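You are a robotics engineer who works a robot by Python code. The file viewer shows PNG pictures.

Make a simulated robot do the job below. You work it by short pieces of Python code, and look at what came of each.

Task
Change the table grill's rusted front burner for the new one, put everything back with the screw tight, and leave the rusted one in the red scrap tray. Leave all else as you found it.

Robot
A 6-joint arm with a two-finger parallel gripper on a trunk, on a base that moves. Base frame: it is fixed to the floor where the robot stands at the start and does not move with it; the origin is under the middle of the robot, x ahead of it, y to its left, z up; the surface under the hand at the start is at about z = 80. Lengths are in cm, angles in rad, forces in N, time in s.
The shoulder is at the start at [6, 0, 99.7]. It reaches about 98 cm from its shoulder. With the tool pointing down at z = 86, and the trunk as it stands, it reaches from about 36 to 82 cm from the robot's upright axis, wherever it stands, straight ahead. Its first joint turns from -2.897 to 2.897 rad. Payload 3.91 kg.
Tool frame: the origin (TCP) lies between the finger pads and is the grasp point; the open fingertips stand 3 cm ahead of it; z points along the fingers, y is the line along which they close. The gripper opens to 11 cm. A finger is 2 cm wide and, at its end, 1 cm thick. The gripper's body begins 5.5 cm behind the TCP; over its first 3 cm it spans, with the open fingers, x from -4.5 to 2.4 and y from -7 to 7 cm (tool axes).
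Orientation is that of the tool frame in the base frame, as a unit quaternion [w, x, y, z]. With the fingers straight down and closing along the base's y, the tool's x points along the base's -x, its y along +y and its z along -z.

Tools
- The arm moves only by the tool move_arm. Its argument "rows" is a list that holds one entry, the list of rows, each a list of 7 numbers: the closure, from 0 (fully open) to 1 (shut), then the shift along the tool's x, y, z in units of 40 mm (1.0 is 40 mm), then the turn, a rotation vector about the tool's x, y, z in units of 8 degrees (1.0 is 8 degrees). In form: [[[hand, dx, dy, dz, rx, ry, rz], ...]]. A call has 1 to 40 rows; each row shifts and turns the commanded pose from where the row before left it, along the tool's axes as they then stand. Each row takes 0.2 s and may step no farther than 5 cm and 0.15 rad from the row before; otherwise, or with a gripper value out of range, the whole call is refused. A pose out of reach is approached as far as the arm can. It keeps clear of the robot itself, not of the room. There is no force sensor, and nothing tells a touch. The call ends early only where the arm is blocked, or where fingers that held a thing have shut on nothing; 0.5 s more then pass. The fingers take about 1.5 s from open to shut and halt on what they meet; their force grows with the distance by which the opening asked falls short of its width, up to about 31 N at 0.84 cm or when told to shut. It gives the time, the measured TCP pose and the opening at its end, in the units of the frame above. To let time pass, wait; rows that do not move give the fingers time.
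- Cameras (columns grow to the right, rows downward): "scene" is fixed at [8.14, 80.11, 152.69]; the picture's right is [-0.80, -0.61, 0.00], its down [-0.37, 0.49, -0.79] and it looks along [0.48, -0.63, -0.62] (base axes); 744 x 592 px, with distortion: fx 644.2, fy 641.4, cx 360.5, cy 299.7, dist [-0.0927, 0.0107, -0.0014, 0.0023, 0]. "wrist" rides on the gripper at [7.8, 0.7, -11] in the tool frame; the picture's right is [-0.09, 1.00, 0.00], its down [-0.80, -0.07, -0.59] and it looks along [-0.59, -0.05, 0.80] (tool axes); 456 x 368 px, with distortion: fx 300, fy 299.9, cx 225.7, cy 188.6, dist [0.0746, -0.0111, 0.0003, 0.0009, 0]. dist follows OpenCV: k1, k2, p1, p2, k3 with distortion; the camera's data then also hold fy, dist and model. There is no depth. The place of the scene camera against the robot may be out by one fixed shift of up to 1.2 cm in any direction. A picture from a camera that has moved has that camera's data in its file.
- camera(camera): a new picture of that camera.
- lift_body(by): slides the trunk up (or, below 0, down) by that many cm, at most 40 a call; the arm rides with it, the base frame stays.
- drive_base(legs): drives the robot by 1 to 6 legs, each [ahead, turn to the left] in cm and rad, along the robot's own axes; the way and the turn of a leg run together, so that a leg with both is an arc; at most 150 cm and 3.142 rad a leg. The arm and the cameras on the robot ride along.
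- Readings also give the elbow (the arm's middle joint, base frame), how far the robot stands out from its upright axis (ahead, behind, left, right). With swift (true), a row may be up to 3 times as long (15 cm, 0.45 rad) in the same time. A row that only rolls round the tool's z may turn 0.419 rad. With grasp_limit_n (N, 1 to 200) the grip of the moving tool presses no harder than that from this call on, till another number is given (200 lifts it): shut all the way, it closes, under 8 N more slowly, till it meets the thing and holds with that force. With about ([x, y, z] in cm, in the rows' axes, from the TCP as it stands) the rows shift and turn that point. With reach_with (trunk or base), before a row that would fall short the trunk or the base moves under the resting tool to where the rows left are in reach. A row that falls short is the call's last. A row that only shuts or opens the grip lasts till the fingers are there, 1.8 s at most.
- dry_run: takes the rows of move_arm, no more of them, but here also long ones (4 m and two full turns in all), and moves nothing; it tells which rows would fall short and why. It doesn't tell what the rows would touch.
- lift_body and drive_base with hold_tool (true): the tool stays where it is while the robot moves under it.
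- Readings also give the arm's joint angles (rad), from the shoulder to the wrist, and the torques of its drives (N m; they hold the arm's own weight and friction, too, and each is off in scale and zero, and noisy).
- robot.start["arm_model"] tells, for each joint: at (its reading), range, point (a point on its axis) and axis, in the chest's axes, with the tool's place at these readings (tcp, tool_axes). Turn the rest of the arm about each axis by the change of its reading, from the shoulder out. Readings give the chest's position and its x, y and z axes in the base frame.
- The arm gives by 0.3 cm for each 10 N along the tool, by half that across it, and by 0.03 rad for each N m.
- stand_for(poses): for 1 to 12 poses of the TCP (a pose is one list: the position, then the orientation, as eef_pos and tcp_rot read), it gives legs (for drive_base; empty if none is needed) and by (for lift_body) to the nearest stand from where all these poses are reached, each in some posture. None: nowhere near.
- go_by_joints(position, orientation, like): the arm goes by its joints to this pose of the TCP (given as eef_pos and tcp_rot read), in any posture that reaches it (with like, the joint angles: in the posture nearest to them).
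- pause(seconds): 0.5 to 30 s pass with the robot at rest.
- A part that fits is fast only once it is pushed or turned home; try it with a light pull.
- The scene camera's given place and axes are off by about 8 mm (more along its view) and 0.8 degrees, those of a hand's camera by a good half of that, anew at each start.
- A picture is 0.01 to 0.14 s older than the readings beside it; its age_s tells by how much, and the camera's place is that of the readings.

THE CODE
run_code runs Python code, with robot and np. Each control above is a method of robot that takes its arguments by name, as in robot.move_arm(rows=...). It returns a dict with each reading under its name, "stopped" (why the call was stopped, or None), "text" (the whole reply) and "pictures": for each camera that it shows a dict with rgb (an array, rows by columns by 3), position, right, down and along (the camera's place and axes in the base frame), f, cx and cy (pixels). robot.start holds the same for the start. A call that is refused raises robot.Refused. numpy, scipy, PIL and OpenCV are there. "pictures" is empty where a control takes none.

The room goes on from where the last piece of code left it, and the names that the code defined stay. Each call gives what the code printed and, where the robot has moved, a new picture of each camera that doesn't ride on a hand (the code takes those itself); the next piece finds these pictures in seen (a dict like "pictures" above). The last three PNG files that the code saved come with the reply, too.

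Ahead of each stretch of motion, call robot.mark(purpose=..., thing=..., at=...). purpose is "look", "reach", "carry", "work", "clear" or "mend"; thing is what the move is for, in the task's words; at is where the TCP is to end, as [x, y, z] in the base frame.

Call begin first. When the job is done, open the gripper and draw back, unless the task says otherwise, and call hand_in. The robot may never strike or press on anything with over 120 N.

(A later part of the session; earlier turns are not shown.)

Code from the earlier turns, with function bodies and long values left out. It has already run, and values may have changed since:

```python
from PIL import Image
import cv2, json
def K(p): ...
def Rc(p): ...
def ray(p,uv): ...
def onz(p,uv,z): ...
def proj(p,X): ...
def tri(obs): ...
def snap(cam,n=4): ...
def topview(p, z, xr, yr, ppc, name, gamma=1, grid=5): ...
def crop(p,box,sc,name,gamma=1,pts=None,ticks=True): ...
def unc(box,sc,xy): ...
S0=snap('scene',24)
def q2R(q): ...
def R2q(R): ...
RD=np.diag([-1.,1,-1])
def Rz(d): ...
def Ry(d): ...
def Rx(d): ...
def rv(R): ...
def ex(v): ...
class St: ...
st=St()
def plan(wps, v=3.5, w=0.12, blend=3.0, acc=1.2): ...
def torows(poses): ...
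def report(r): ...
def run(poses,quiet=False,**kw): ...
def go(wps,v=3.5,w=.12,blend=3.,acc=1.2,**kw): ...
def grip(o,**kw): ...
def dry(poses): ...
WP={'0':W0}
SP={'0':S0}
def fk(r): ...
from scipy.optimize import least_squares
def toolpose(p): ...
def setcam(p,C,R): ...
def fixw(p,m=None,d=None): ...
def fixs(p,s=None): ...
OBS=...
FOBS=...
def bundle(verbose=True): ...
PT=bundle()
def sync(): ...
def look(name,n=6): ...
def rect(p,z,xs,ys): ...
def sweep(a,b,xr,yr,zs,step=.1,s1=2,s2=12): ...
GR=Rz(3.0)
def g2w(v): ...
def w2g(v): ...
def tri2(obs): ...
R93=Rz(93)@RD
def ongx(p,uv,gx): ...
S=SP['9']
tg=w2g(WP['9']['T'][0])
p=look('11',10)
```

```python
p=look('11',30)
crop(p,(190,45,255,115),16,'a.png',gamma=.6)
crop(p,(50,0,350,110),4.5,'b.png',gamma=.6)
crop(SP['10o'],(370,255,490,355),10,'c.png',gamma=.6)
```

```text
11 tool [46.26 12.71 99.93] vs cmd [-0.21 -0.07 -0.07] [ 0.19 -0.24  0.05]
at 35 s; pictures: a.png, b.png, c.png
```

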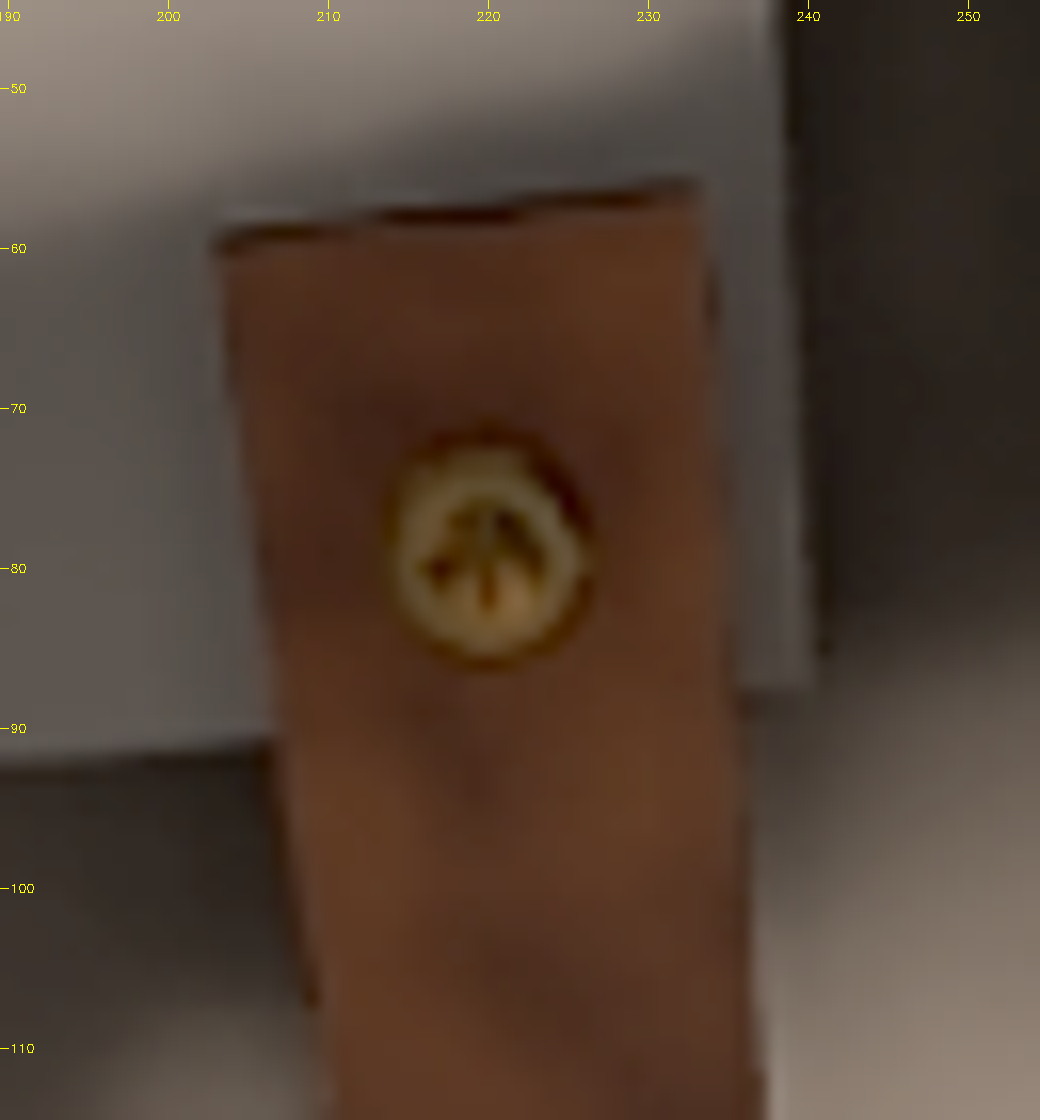

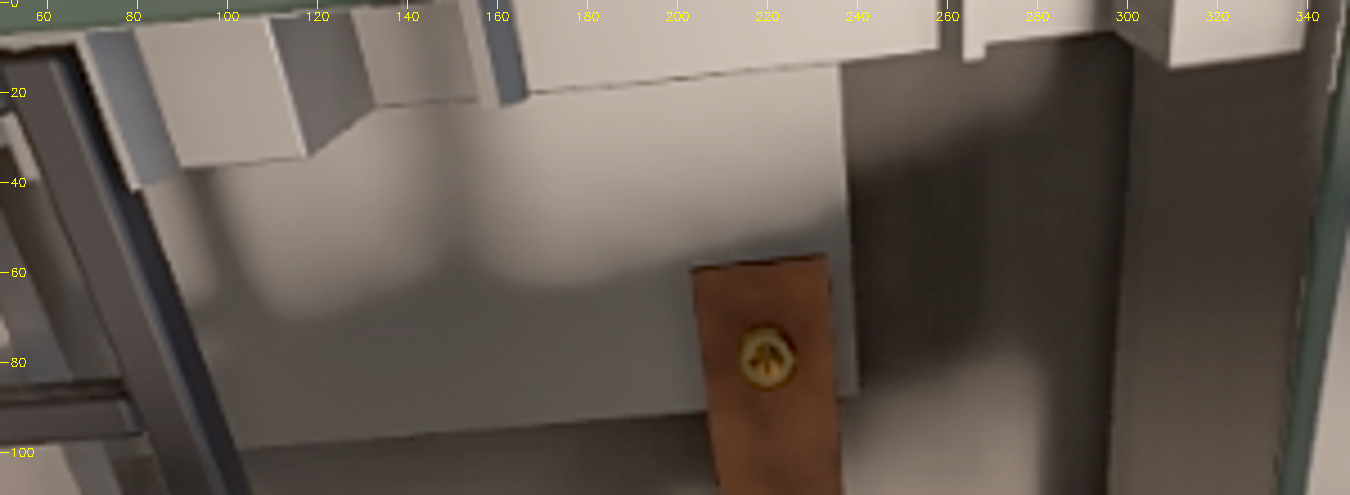

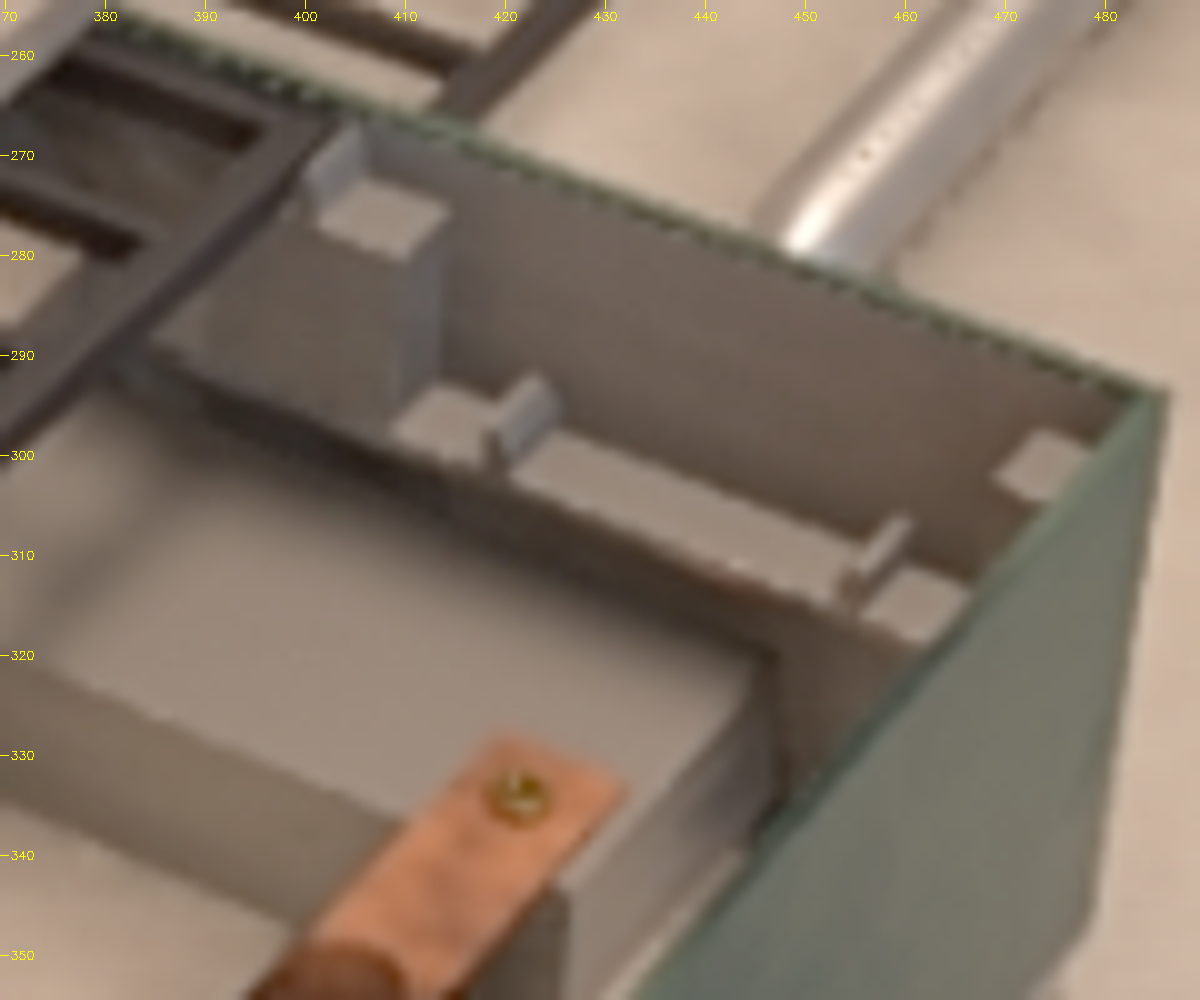

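```python
def patches(items,name,half=14,sc=10,gamma=.55,cols=4):
    ims=[]
    for v,X in items:
        p=SP[v[1:]] if v[0]=='S' else WP[v]; c=np.round(proj(p,X) if len(X)==3 else np.array(X)).astype(int)
        box=(c[0]-half,c[1]-half,c[0]+half+1,c[1]+half+1)
        a=(255*(p['rgb']/255.)**gamma).astype(np.uint8)
        im=np.array(Image.fromarray(a).crop(box).resize(((2*half+1)*sc,)*2,Image.BICUBIC))
        for k in range(-half+(half%5),half+1,5):
            q=int((k+half+.5)*sc); L=14 if k==0 else 6
            for a_,b_ in (((q,0),(q,L)),((0,q),(L,q)),((q,im.shape[0]-L),(q,im.shape[0])),((im.shape[0]-L,q),(im.shape[0],q))): cv2.line(im,a_,b_,(255,255,0),1)
        q=int((half+.5)*sc); cv2.circle(im,(q,q),1,(0,255,0),-1)
        cv2.putText(im,'%s %d,%d'%(v,c[0],c[1]),(10,28),0,.5,(255,255,0),1)
        ims.append(np.pad(im,((5,5),(5,5),(0,0))))
    while len(ims)%cols: ims.append(np.zeros_like(ims[0]))
    Image.fromarray(np.vstack([np.hstack(ims[i:i+cols]) for i in range(0,len(ims),cols)])).save(name)
Rk=lambda k: PT['R1']+GR@np.array([0,3.735*(k-1),0])
patches([('11',Rk(1)),('11',Rk(2)),('11',Rk(3)),('2',Rk(3)),('2',Rk(6)),('7',Rk(6)),('9',Rk(6)),('10o',Rk(5)),('2',Rk(7)),('9',Rk(7)),('7',Rk(5)),('9',Rk(5)),('2',Rk(10)),('7',Rk(10)),('1',Rk(5)),('1',Rk(6))],'a.png')
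```

```text
at 35 s; pictures: a.png
```

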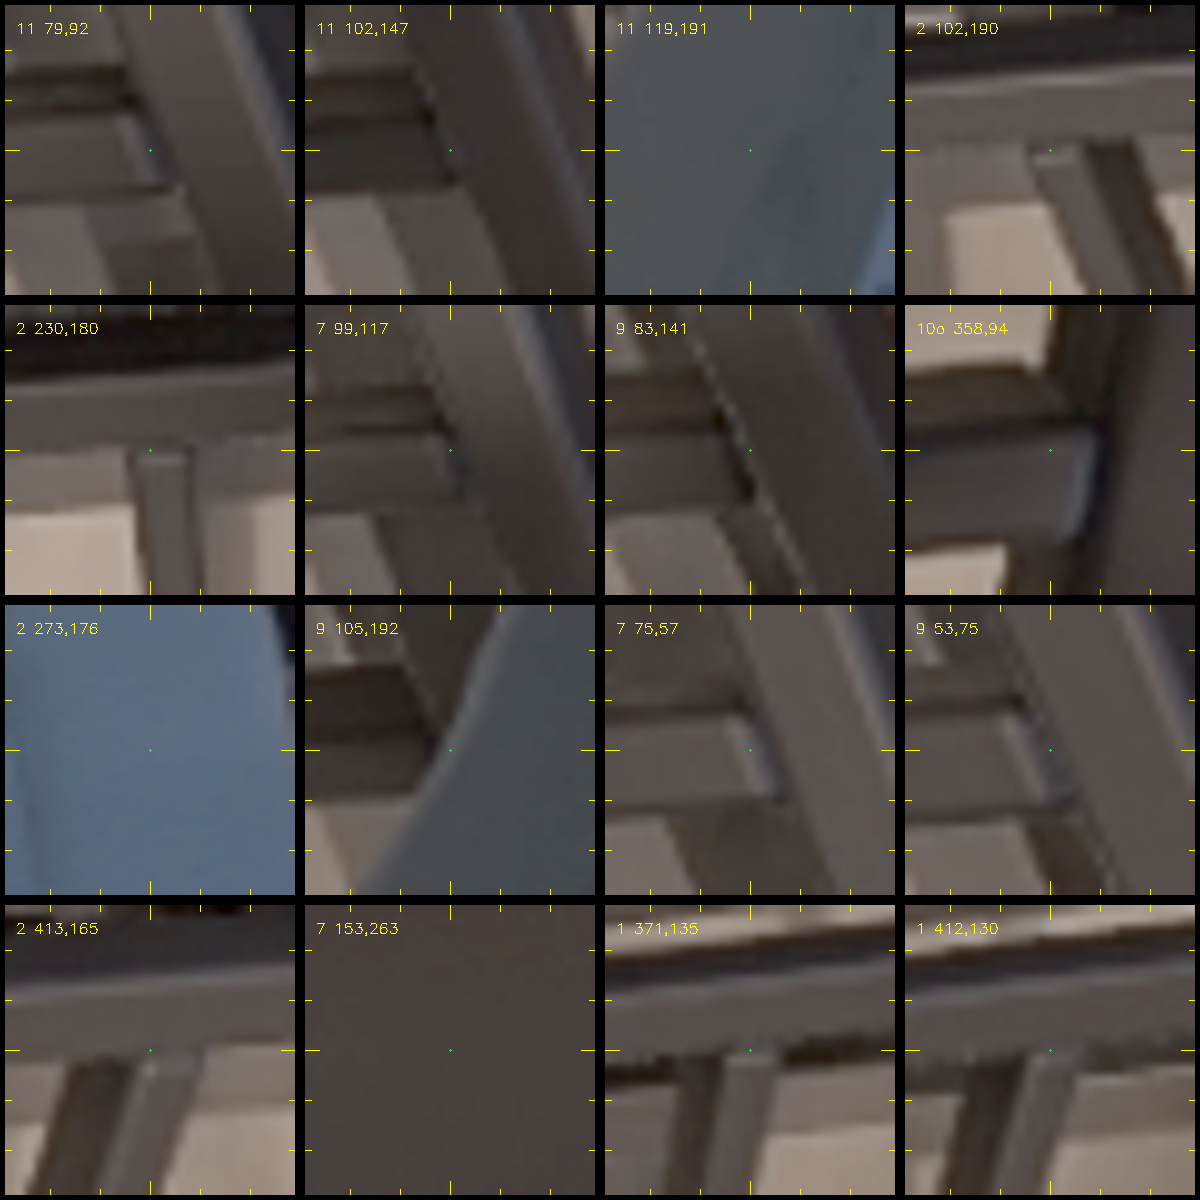

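```python
OBS['R1']=[('0',(391.6,113.9)),('1',(220.5,152.0)),('2',(16.8,196.9)),('11',(78,92)),('S',(384,277.5))]
OBS['R2']=[('0',(430.5,108.5)),('1',(256.8,148.3)),('2',(59.6,193.8)),('11',(100.3,147)),('S',(371.3,289.6))]
OBS['R5']=[('7',(75,57.5)),('9',(50.8,75.6)),('1',(371.1,135.7)),('10o',(361,97))]
OBS['R6']=[('2',(231.1,180.8)),('7',(97.8,118.5)),('9',(80.8,142.5)),('1',(412.5,130.5))]
OBS['post']=[('11',(117.3,34.3)),('S',(409.5,280.3)),('0',(365.3,87.7)),('1',(190.3,124.5))]
OBS['ledge']=[('11',(240.3,87.3)),('S',(426,344))]
OBS['tabA']=[('11',(233.2,57)),('S',(432.3,333))]
OBS['tabB']=[('11',(202.8,60)),('S',(419,327))]
OBS['screw']=[('11',(220,79.3)),('S',(421.3,333.3))]
PT=bundle()
for k in ('screw','tabA','tabB','ledge','post'): print(k,w2g(PT[k]))
print(onz(S0,[(550.5,259),(564,240),(569,234.5),(579.5,221.2)],81.4))
topview(S0,81.4,(35,47),(-48,-20),45,'a.png',gamma=.8,grid=1)
```

```text
F1 [52.44 11.18 92.54] [0.2 0.6 0.5]
F2 [52.22 14.89 92.55] [0.2 0.9 0.4 0.5]
F3 [52.08 18.62 92.45] [0. 0.]
F4 [51.96 22.3  92.31] [0.2 0.3]
R1 [54.82 11.29 92.44] [0.4 0.4 0.3 0.1 0.8]
R2 [54.63 15.02 92.46] [0.2 0.2 0.2 0.2 0.3]
tabhole [53.01 -3.   81.32] [0.3 0.3]
rimRR [68.14  7.29 92.98] [0.2 0.3]
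div [53.71  8.59 92.63] [0.2 0.1]
blk [57.44  1.66 80.51] [0.2 0.2]
R5 [53.94 26.21 92.67] [0.3 0.2 0.6 0.2]
R6 [53.89 30.04 92.42] [0.2 0.3 0.1 0.5]
post [51.93  8.44 91.59] [0.2 0.3 0.4 0.3]
ledge [44.87 13.72 85.39] [0.2 0.4]
tabA [45.38 11.27 85.73] [0.1 0.2]
tabB [47.75 11.37 85.83] [0.1 0.2]
screw [46.48 12.77 86.13] [0. 0.]
f 0 [-0.1  0.2];f 0 [ 0.1 -0.5];f 0 [-0.3 -0.4];f 0 [0.1 0.2];f 1 [0.1 0.5];f 1 [ 0.3 -0.2];f 1 [0.5 0.4];f 2 [-0.1  0.4];f 2 [-0.5 -0.4];
m [-0.408  0.232  0.406] [-0.217 -0.404  0.502] sd [0.07  0.048 0.072] [0.136 0.196 0.113]
s [-0.409 -0.442  0.222] [ 0.088 -0.228 -0.305] fo [-0.035  0.093  0.003] cost 15.11692620729344
screw [  0.108 -16.71   86.133]
tabA [ -1.069 -18.146  85.733]
tabB [  1.304 -18.171  85.828]
ledge [ -1.454 -15.673  85.39 ]
post [  5.319 -21.317  91.591]
[[ 40.878 -26.05   81.4  ]
 [ 41.5   -34.275  81.4  ]
 [ 41.505 -36.937  81.4  ]
 [ 41.792 -43.47   81.4  ]]
at 35 s; pictures: a.png
```

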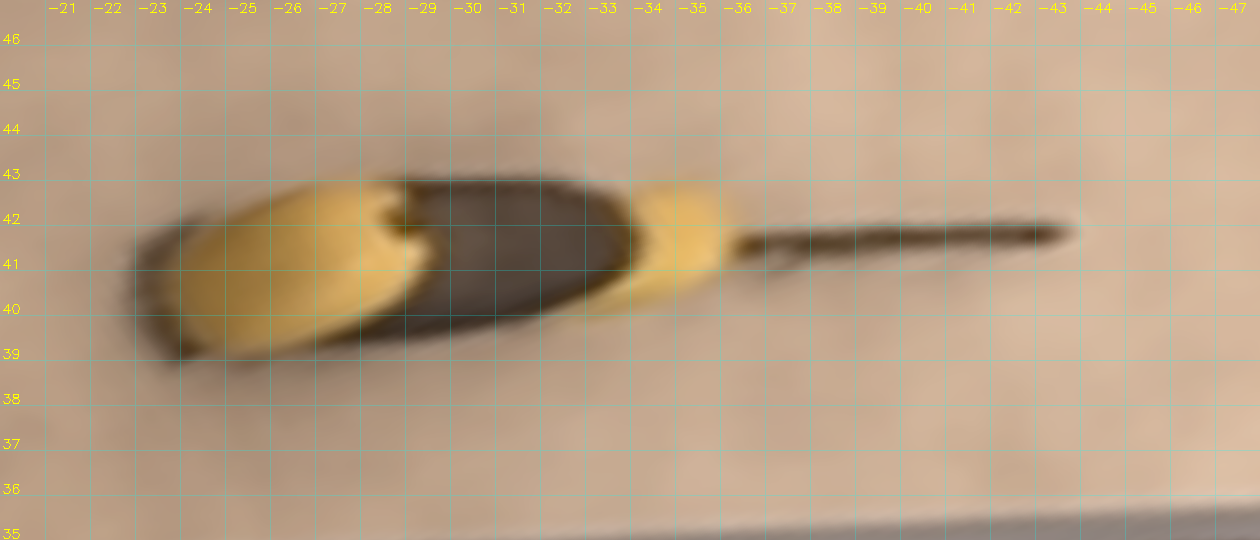

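```python
JI=[0,1,3,4,5,6]
def fkq(q,r=None):
    r=dict(st.last if r is None else r); r['joint angles']=q; return fk(r)
def ik(P,R,q0,r=None):
    q=np.array(q0,float)
    def f(x):
        q[JI]=x; p,m=fkq(q,r); return np.r_[p-P,20*rv(m@R.T)]
    so=least_squares(f,q[JI].copy()); q[JI]=so.x; return q.copy(),np.linalg.norm(so.fun)
def ikpath(poses,every=3):
    q=st.last['joint angles']
    for i,(P,R,o) in enumerate(poses):
        q,e=ik(P,R,q)
        if i%every==0 or i==len(poses)-1: print(i,P.round(1),q.round(2),round(e,2))
def Rsl(th,yaw=3.): return Rz(yaw)@Rx(-(90-th))@Rz(90)@RD
print(Rsl(22))
ps=plan([((44.5,-3,101),Rsl(80),6),((41,-27.5,92),Rsl(45),6),((41,-28,82.4),Rsl(22),5)])
ikpath(ps); dry(ps)
```

```text
[[ 0.02  -0.999  0.049]
 [-0.374 -0.052 -0.926]
 [ 0.927 -0.    -0.375]]
0 [ 46.4  12.2 100. ] [-0.3   0.15  0.    2.03 -0.01  0.96 -1.32] 0.0
3 [ 45.5   4.6 100.5] [-0.16  0.09  0.    2.09 -0.11  0.97 -1.4 ] 0.0
6 [ 44.2  -5.2 100.2] [ 0.02  0.06  0.    2.16 -0.29  0.93 -1.46] 0.0
9 [ 42.8 -14.6  96.8] [ 0.15  0.11  0.    2.26 -0.66  0.79 -1.29] 0.0
12 [ 41.5 -23.9  93.3] [ 0.3   0.23  0.    2.32 -1.19  0.7  -0.93] 0.0
15 [ 41.  -27.8  86.4] [ 0.3   0.53  0.    2.38 -1.77  0.95 -0.27] 0.0
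18 [ 41.  -28.   82.4] [ 0.26  0.74  0.    2.36 -1.87  1.17 -0.05] 0.0
every row is in reach
at 35 s; pictures: scene
```

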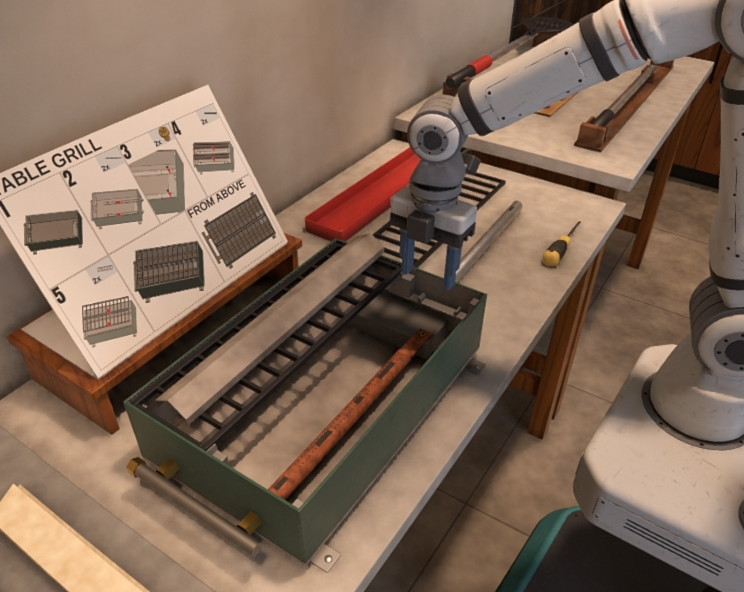

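```python
sync()
robot.mark(purpose='reach',thing='screwdriver',at=[41,-27,82.4])
go([((44.5,-3,101),Rsl(80),6)])
p=look('12',12); crop(p,None,2.8,'a.png',gamma=.7)
go([((41,-27.3,92),Rsl(45),6)])
p=look('13',12); crop(p,None,2.8,'b.png',gamma=.7)
```

```text
t 37.3 pos [44.67, -2.91, 101.03] err [0.17 0.09 0.03] rot err [-0.23  0.28  0.23] open 5.94 stopped None
   q [-0.019, 0.058, 0.0, 2.126, -0.216, 0.967, -1.484] tq [-0.87, -10.54, 0.14, -9.26, -0.47, 0.1, -0.08]
12 tool [ 44.64  -2.89 101.07] vs cmd [0.14 0.11 0.07] [-0.22  0.29  0.17]
t 39.8 pos [41.04, -27.29, 92.07] err [0.04 0.01 0.07] rot err [-0.01  0.29  0.04] open 5.94 stopped None
   q [0.356, 0.29, 0.0, 2.332, -1.403, 0.721, -0.771] tq [-0.12, -13.87, 0.04, -6.92, -0.68, 0.67, -0.05]
13 tool [ 41.12 -27.3   92.17] vs cmd [0.12 0.   0.17] [-0.03  0.3  -0.05]
at 40 s; pictures: scene, a.png, b.png
```

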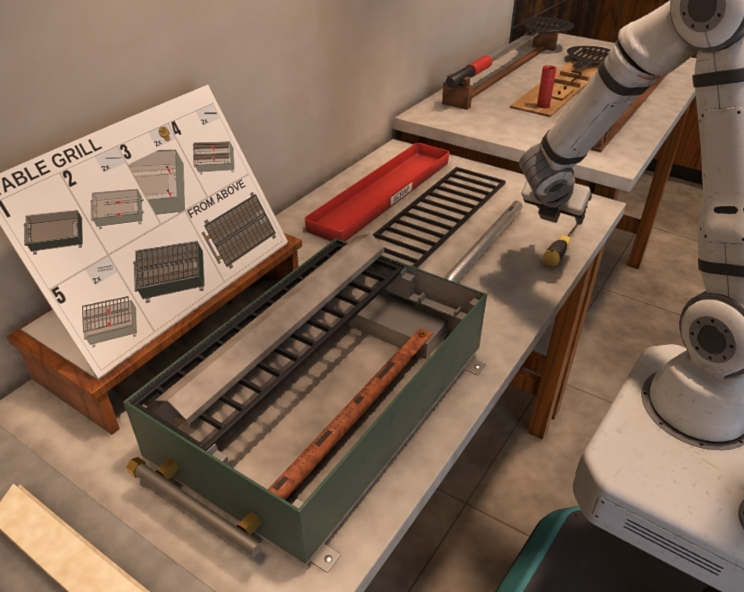

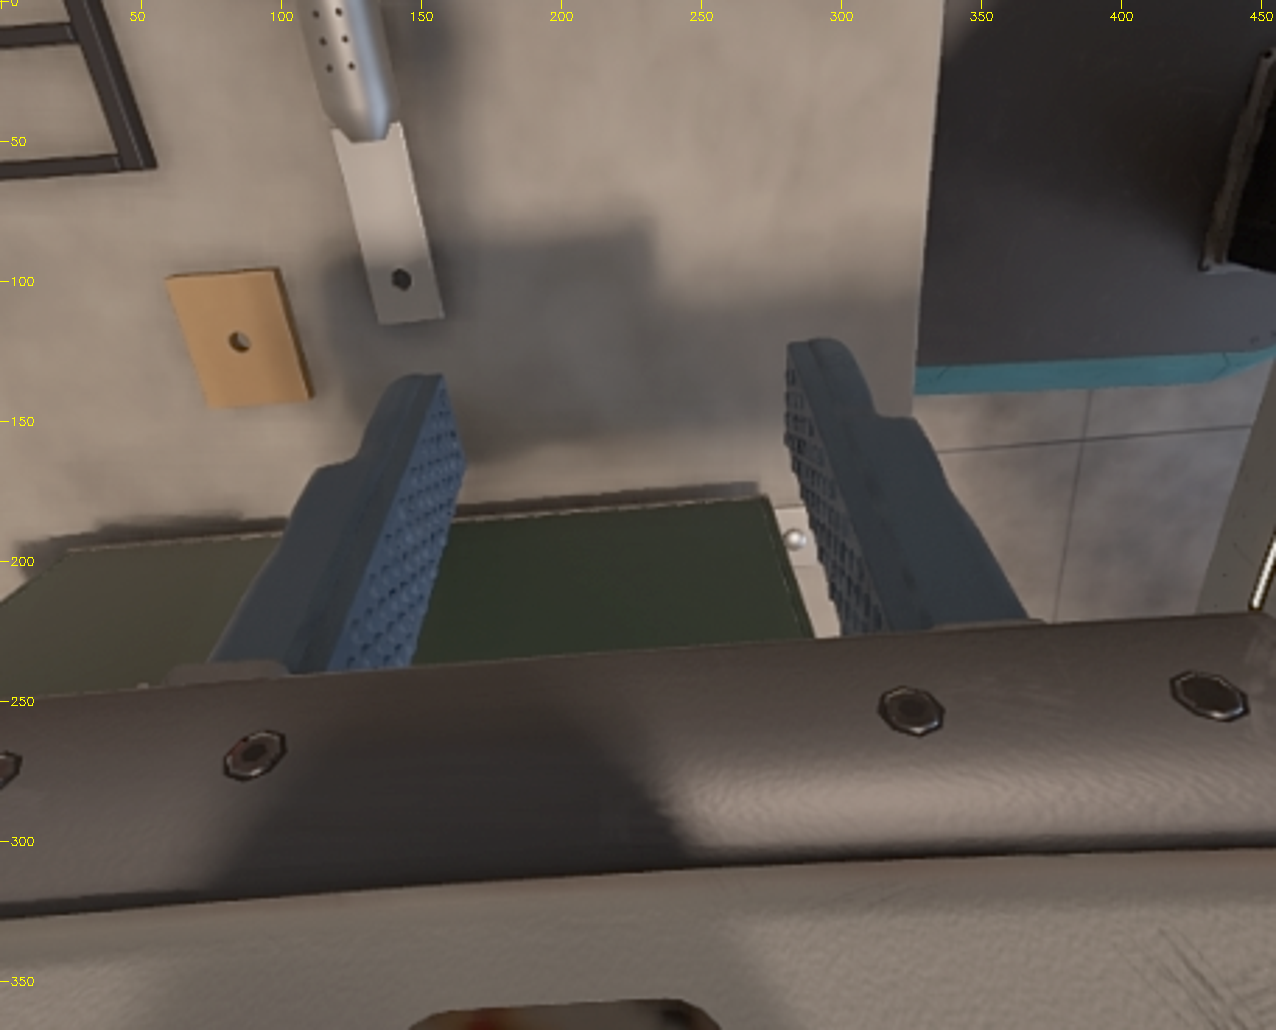

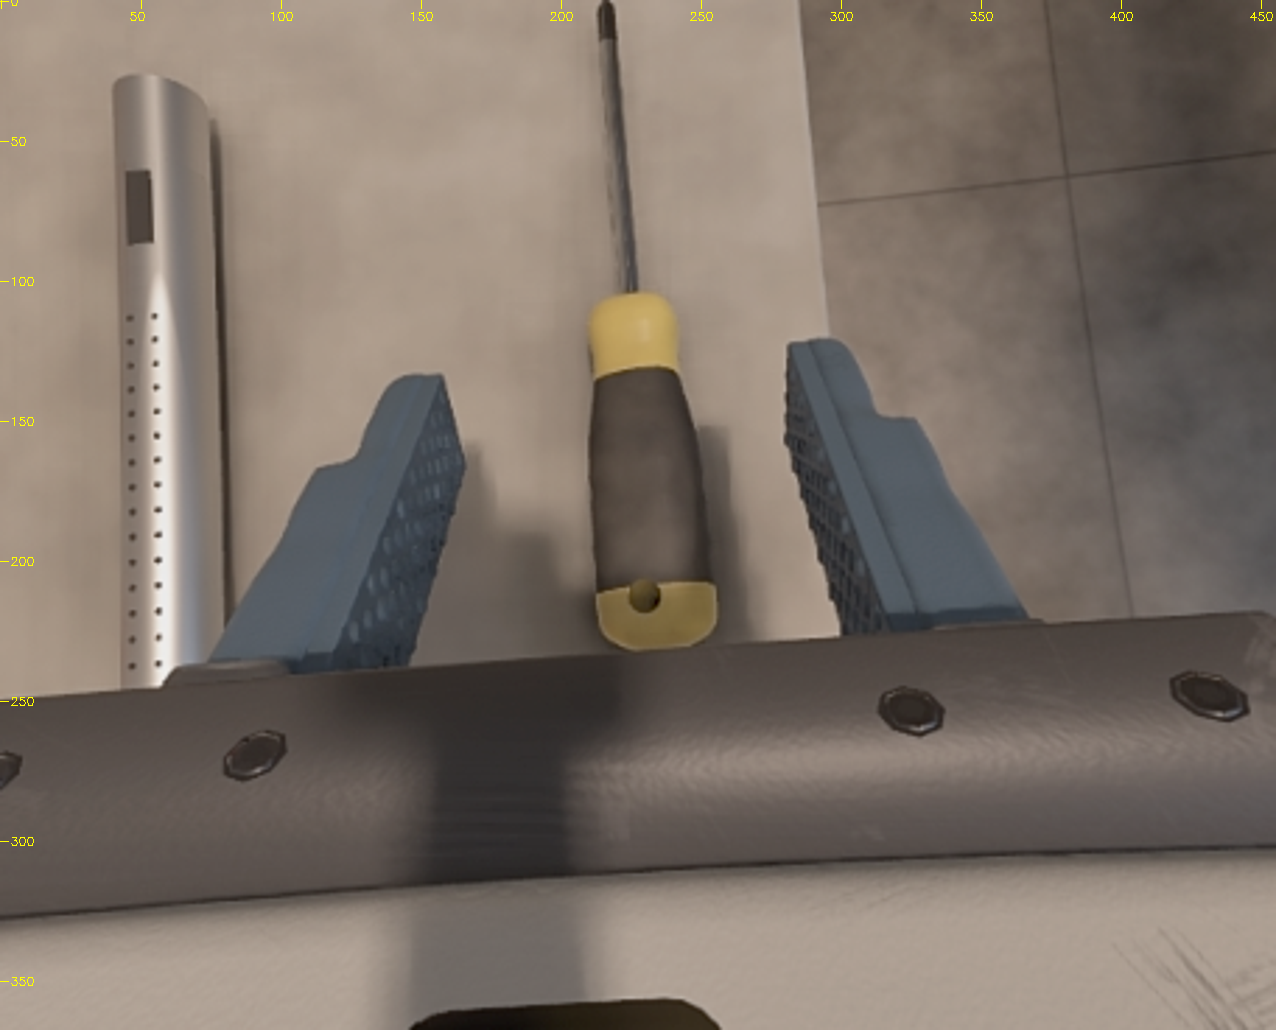

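```python
patches([('12',(143,99)),('12',(85,121)),('0',(265,122)),('0',(249,80)),('12',(283,192)),('S0',(477,366)),('13',(49,74)),('S0',(511,208)),('13',(216,5)),('S0',(579,222)),('13',(230,213)),('S0',(551,250))],'b.png',gamma=.8)
topview(WP['13'],81.5,(36,59),(-47,-22),45,'a.png',gamma=.8,grid=1)
```

```text
at 40 s; pictures: b.png, a.png
```

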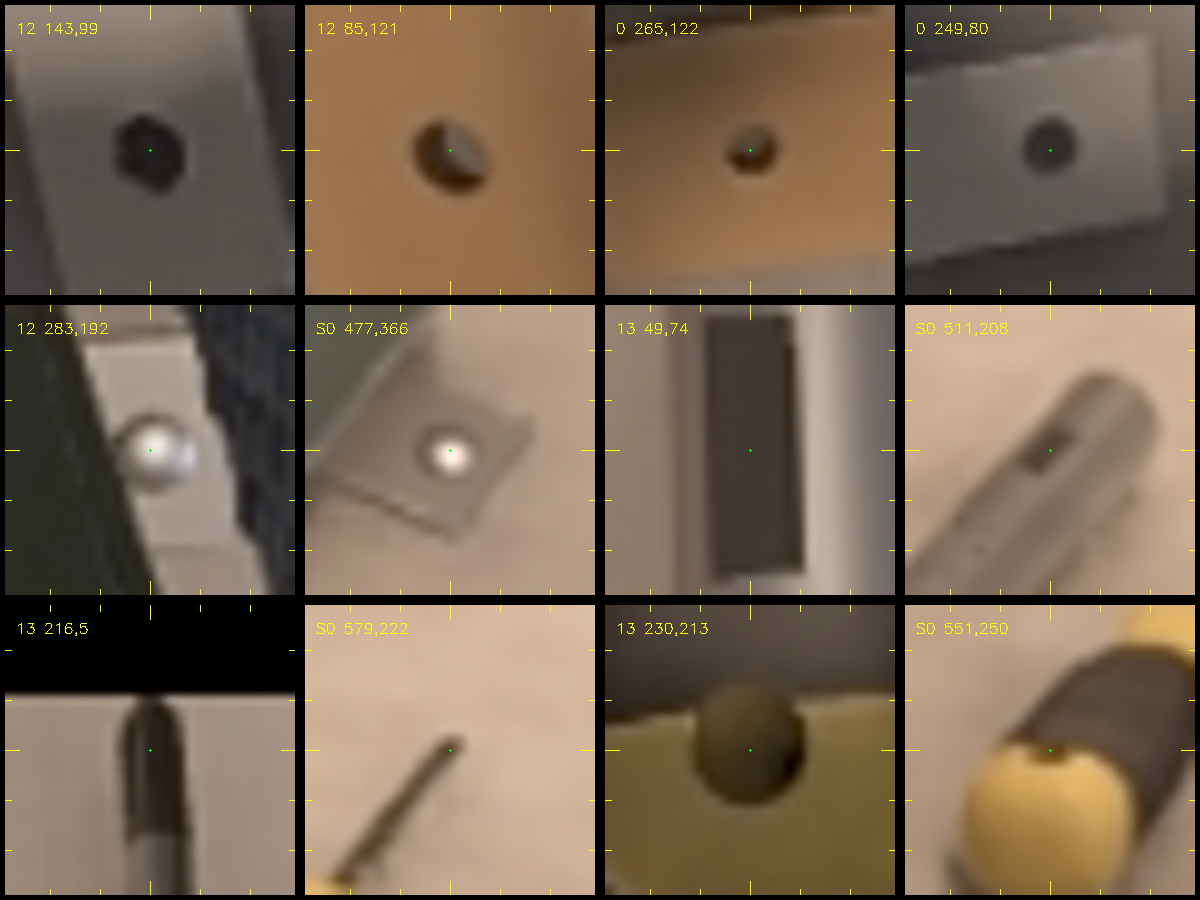

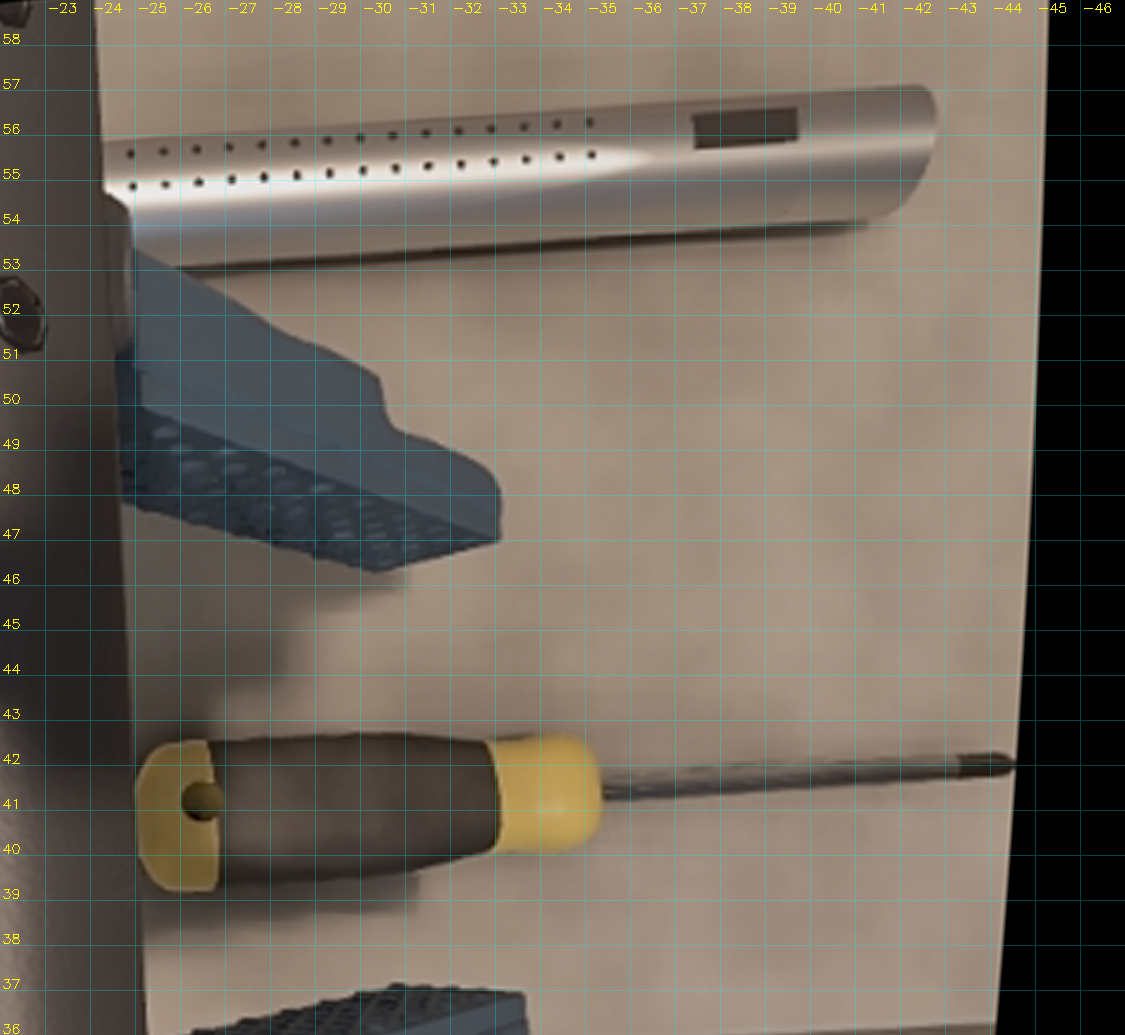

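```python
OBS['tabhole']=[('0',(249,79.6)),('1',(110.7,103.2)),('12',(143,99.5))]
OBS['rest']=[('0',(265.1,121.9)),('12',(85.2,121.7))]
OBS['foot']=[('12',(283.5,192.3)),('S',(477,366.2))]
OBS['nvent']=[('13',(49.3,73.7)),('S',(510.6,208))]
OBS['sdtip']=[('13',(215.9,-0.8)),('S',(579.8,220.9))]
OBS['sdhole']=[('13',(230,212.4)),('S',(550.8,250))]
FOBS+=[('13',(1,2.97,3),(281,121.8)),('13',(1,-2.97,3),(157.7,133.3))]
PT=bundle()
for z in (81.0,81.3,81.6): print(z,onz(WP['13'],[(235,231.5),(234,213),(225.7,118),(225,104.5),(215.9,-.8)],z).round(2).tolist())
```

```text
F1 [52.43 11.18 92.52] [0.2 0.6 0.5]
F2 [52.21 14.89 92.53] [0.2 0.9 0.4 0.5]
F3 [52.1  18.6  92.39] [0. 0.]
F4 [51.99 22.29 92.24] [0.2 0.3]
R1 [54.81 11.3  92.42] [0.4 0.4 0.3 0.1 0.8]
R2 [54.62 15.03 92.44] [0.2 0.2 0.2 0.2 0.3]
tabhole [52.96 -2.97 81.36] [0.3 0.3 0.1]
rimRR [68.12  7.28 92.95] [0.3 0.3]
div [53.7   8.59 92.61] [0.2 0.2]
blk [57.41  1.66 80.48] [0.2 0.2]
R5 [53.93 26.21 92.65] [0.3 0.2 0.6 0.3]
R6 [53.89 30.04 92.41] [0.2 0.3 0.1 0.5]
post [51.92  8.44 91.57] [0.2 0.4 0.4 0.3]
ledge [44.85 13.72 85.36] [0.2 0.4]
tabA [45.37 11.27 85.7 ] [0.1 0.3]
tabB [47.74 11.37 85.8 ] [0.1 0.2]
screw [46.47 12.77 86.1 ] [0. 0.]
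rest [59.36 -0.87 81.29] [0.1 0.1]
foot [38.04  8.63 80.51] [0.1 0.1]
nvent [ 55.55 -38.04  82.39] [0.  0.1]
sdtip [ 42.11 -45.52  80.4 ] [0.  0.1]
sdhole [ 41.13 -26.39  83.25] [0.1 0.2]
f 0 [-0.1  0.1];f 0 [ 0.1 -0.6];f 0 [-0.3 -0.4];f 0 [0.1 0.2];f 1 [-0.   0.4];f 1 [ 0.3 -0.2];f 1 [0.5 0.4];f 2 [-0.2  0.3];f 2 [-0.4 -0.4];f 13 [0.2 0.2];f 13 [-0.1 -0. ];
m [-0.433  0.23   0.413] [-0.233 -0.336  0.524] sd [0.062 0.041 0.068] [0.121 0.159 0.095]
s [-0.193 -0.19   0.234] [ 0.003 -0.123 -0.435] fo [-0.036  0.087  0.006] cost 15.686295418778066
81.0 [[40.86, -25.02, 81.0], [40.9, -26.48, 81.0], [41.41, -34.4, 81.0], [41.45, -35.57, 81.0], [42.07, -45.02, 81.0]]
81.3 [[40.85, -25.02, 81.3], [40.89, -26.46, 81.3], [41.4, -34.28, 81.3], [41.43, -35.44, 81.3], [42.04, -44.77, 81.3]]
81.6 [[40.84, -25.02, 81.6], [40.89, -26.44, 81.6], [41.38, -34.16, 81.6], [41.42, -35.3, 81.6], [42.02, -44.52, 81.6]]
at 40 s; pictures: none, as the robot has not moved
```

```python
sync()
SD_P=np.array([40.88,-26.1,82.45]); SD_R=Rsl(24,3.5)
robot.mark(purpose='reach',thing='screwdriver',at=list(SD_P))
go([(SD_P+(0,0,2.5),Rsl(25,3.5),4.6),(SD_P,SD_R,4.6,1.0)],v=2.5,acc=.5,blend=1.5)
p=look('14',10); crop(p,None,2.8,'a.png',gamma=.7)
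crop(SP['14'],(460,150,640,320),6,'b.png',gamma=.7)
```

```text
t 41.9 pos [40.98, -26.09, 82.4] err [ 0.1   0.01 -0.05] rot err [-0.09 -0.2   0.21] open 4.51 stopped None
   q [0.215, 0.709, 0.0, 2.382, -1.827, 1.138, -0.052] tq [-0.36, -18.38, 0.01, -3.17, -0.18, 0.92, -0.1]
14 tool [ 40.96 -26.06  82.47] vs cmd [0.08 0.04 0.02] [-0.   -0.18  0.07]
at 42 s; pictures: scene, a.png, b.png
```

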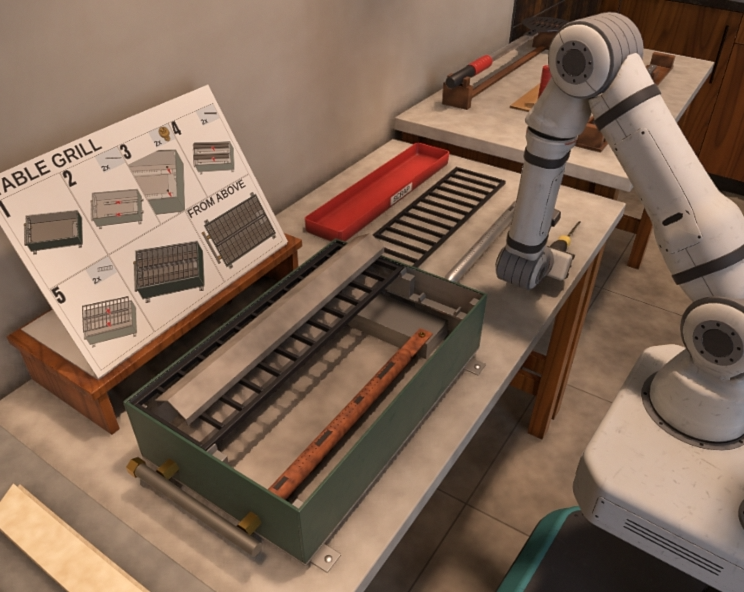

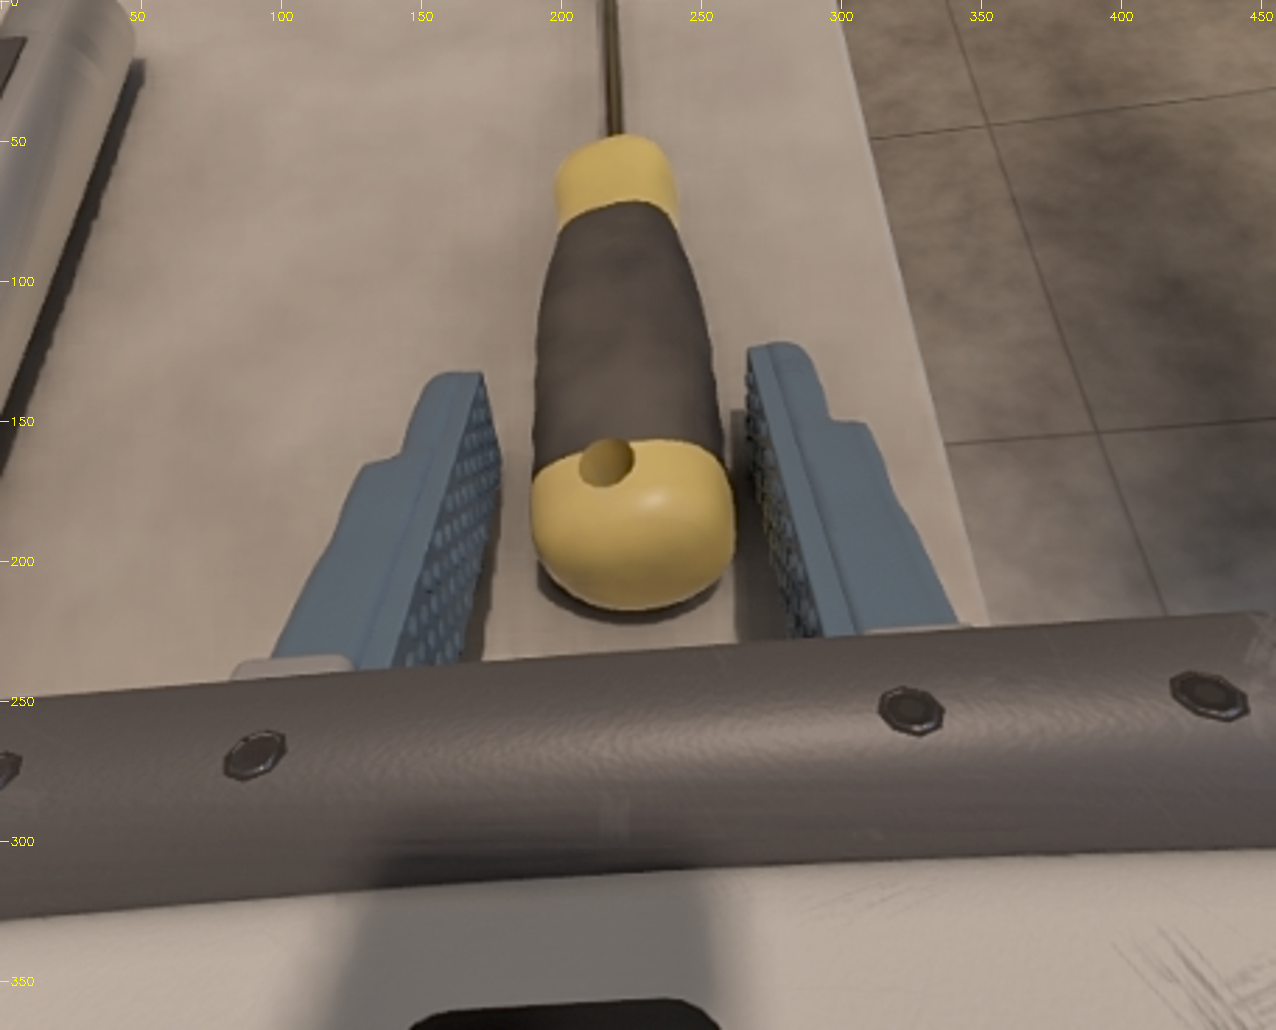

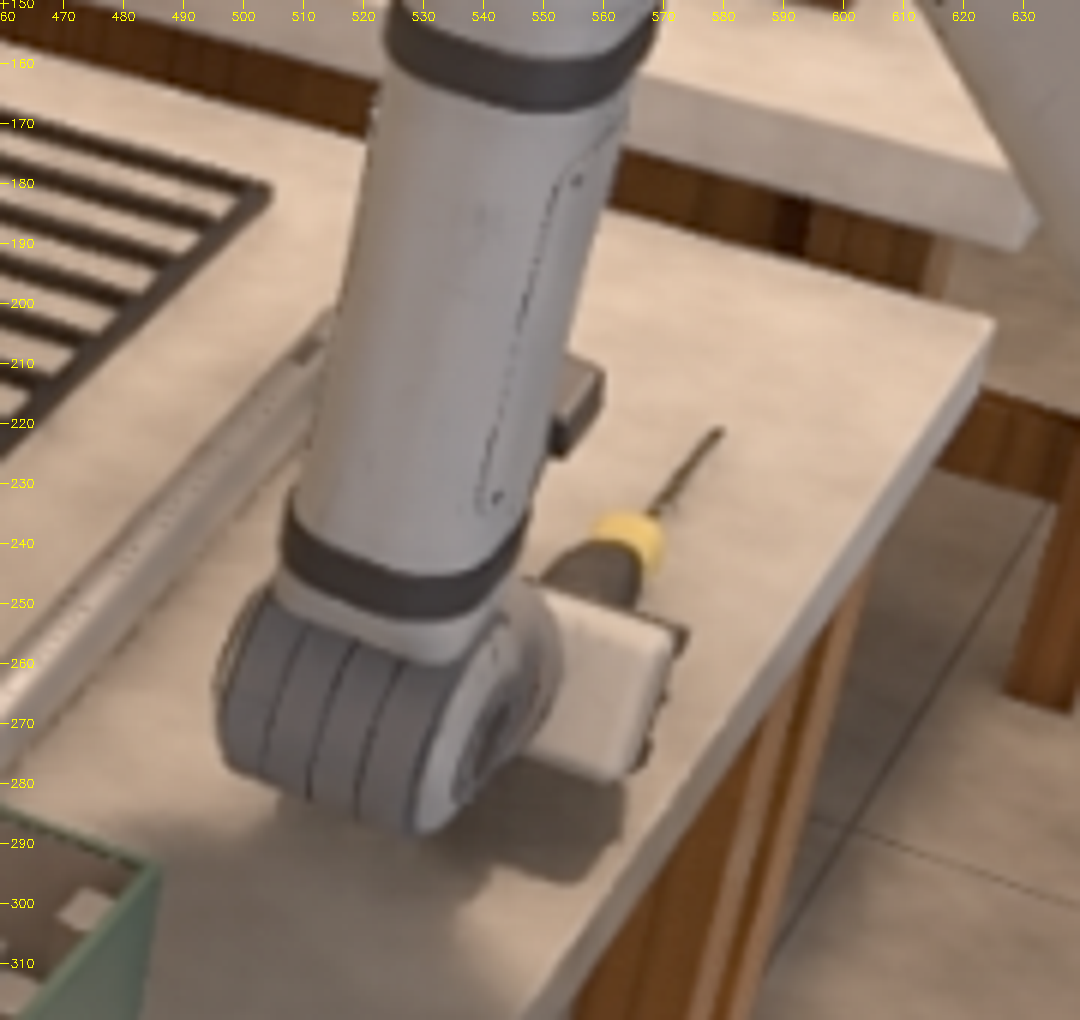

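```python
def intool(p,uv,y=0.):
    P,R=p['T']; o=R.T@(p['position']-P); d=ray(p,uv)@R; return o+d*np.expand_dims((y-o[1])/d[...,1],-1)
def t2w(p,v): P,R=p['T']; return P+np.array(v,float)@R.T
def w2t(p,v): P,R=p['T']; return (np.array(v,float)-P)@R
print(tri([(WP['13'],(230,212.4)),(WP['14'],(216.3,165))]))
grip(0,grasp_limit_n=1.5)
p=look('14g'); crop(p,(120,0,340,240),4,'a.png',gamma=.7); SD_HOME=p['T']
robot.mark(purpose='carry',thing='screwdriver',at=[46.5,12.8,106])
go([(st.P+(0,-.12,1.6),None,0)],v=.6,acc=.3)
p=look('15'); crop(p,(120,0,340,240),4,'b.png',gamma=.7)
crop(SP['15'],(500,190,620,300),8,'c.png',gamma=.7)
```

```text
(array([ 41.103, -26.412,  83.009]), array([0.03, 0.03]))
t 43.1 pos [40.96, -26.11, 82.36] err [ 0.08 -0.01 -0.09] rot err [-0.09 -0.2   0.21] open 3.36 stopped None
   q [0.216, 0.709, 0.0, 2.382, -1.829, 1.138, -0.051] tq [0.59, -17.81, 0.2, -2.82, -0.23, 0.97, -0.04]
14g tool [ 40.95 -26.08  82.44] vs cmd [ 0.07  0.02 -0.01] [-0.01 -0.21  0.08]
t 44.4 pos [40.91, -26.2, 84.08] err [0.03 0.02 0.03] rot err [ 0.09 -0.2  -0.09] open 3.35 stopped None
   q [0.22, 0.661, 0.0, 2.393, -1.813, 1.127, -0.091] tq [0.04, -17.64, 0.21, -3.29, -0.3, 1.21, -0.04]
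15 tool [ 40.83 -26.22  84.05] vs cmd [-0.05  0.   -0.  ] [ 0.12 -0.15 -0.07]
at 44 s; pictures: scene, a.png, b.png, c.png
```

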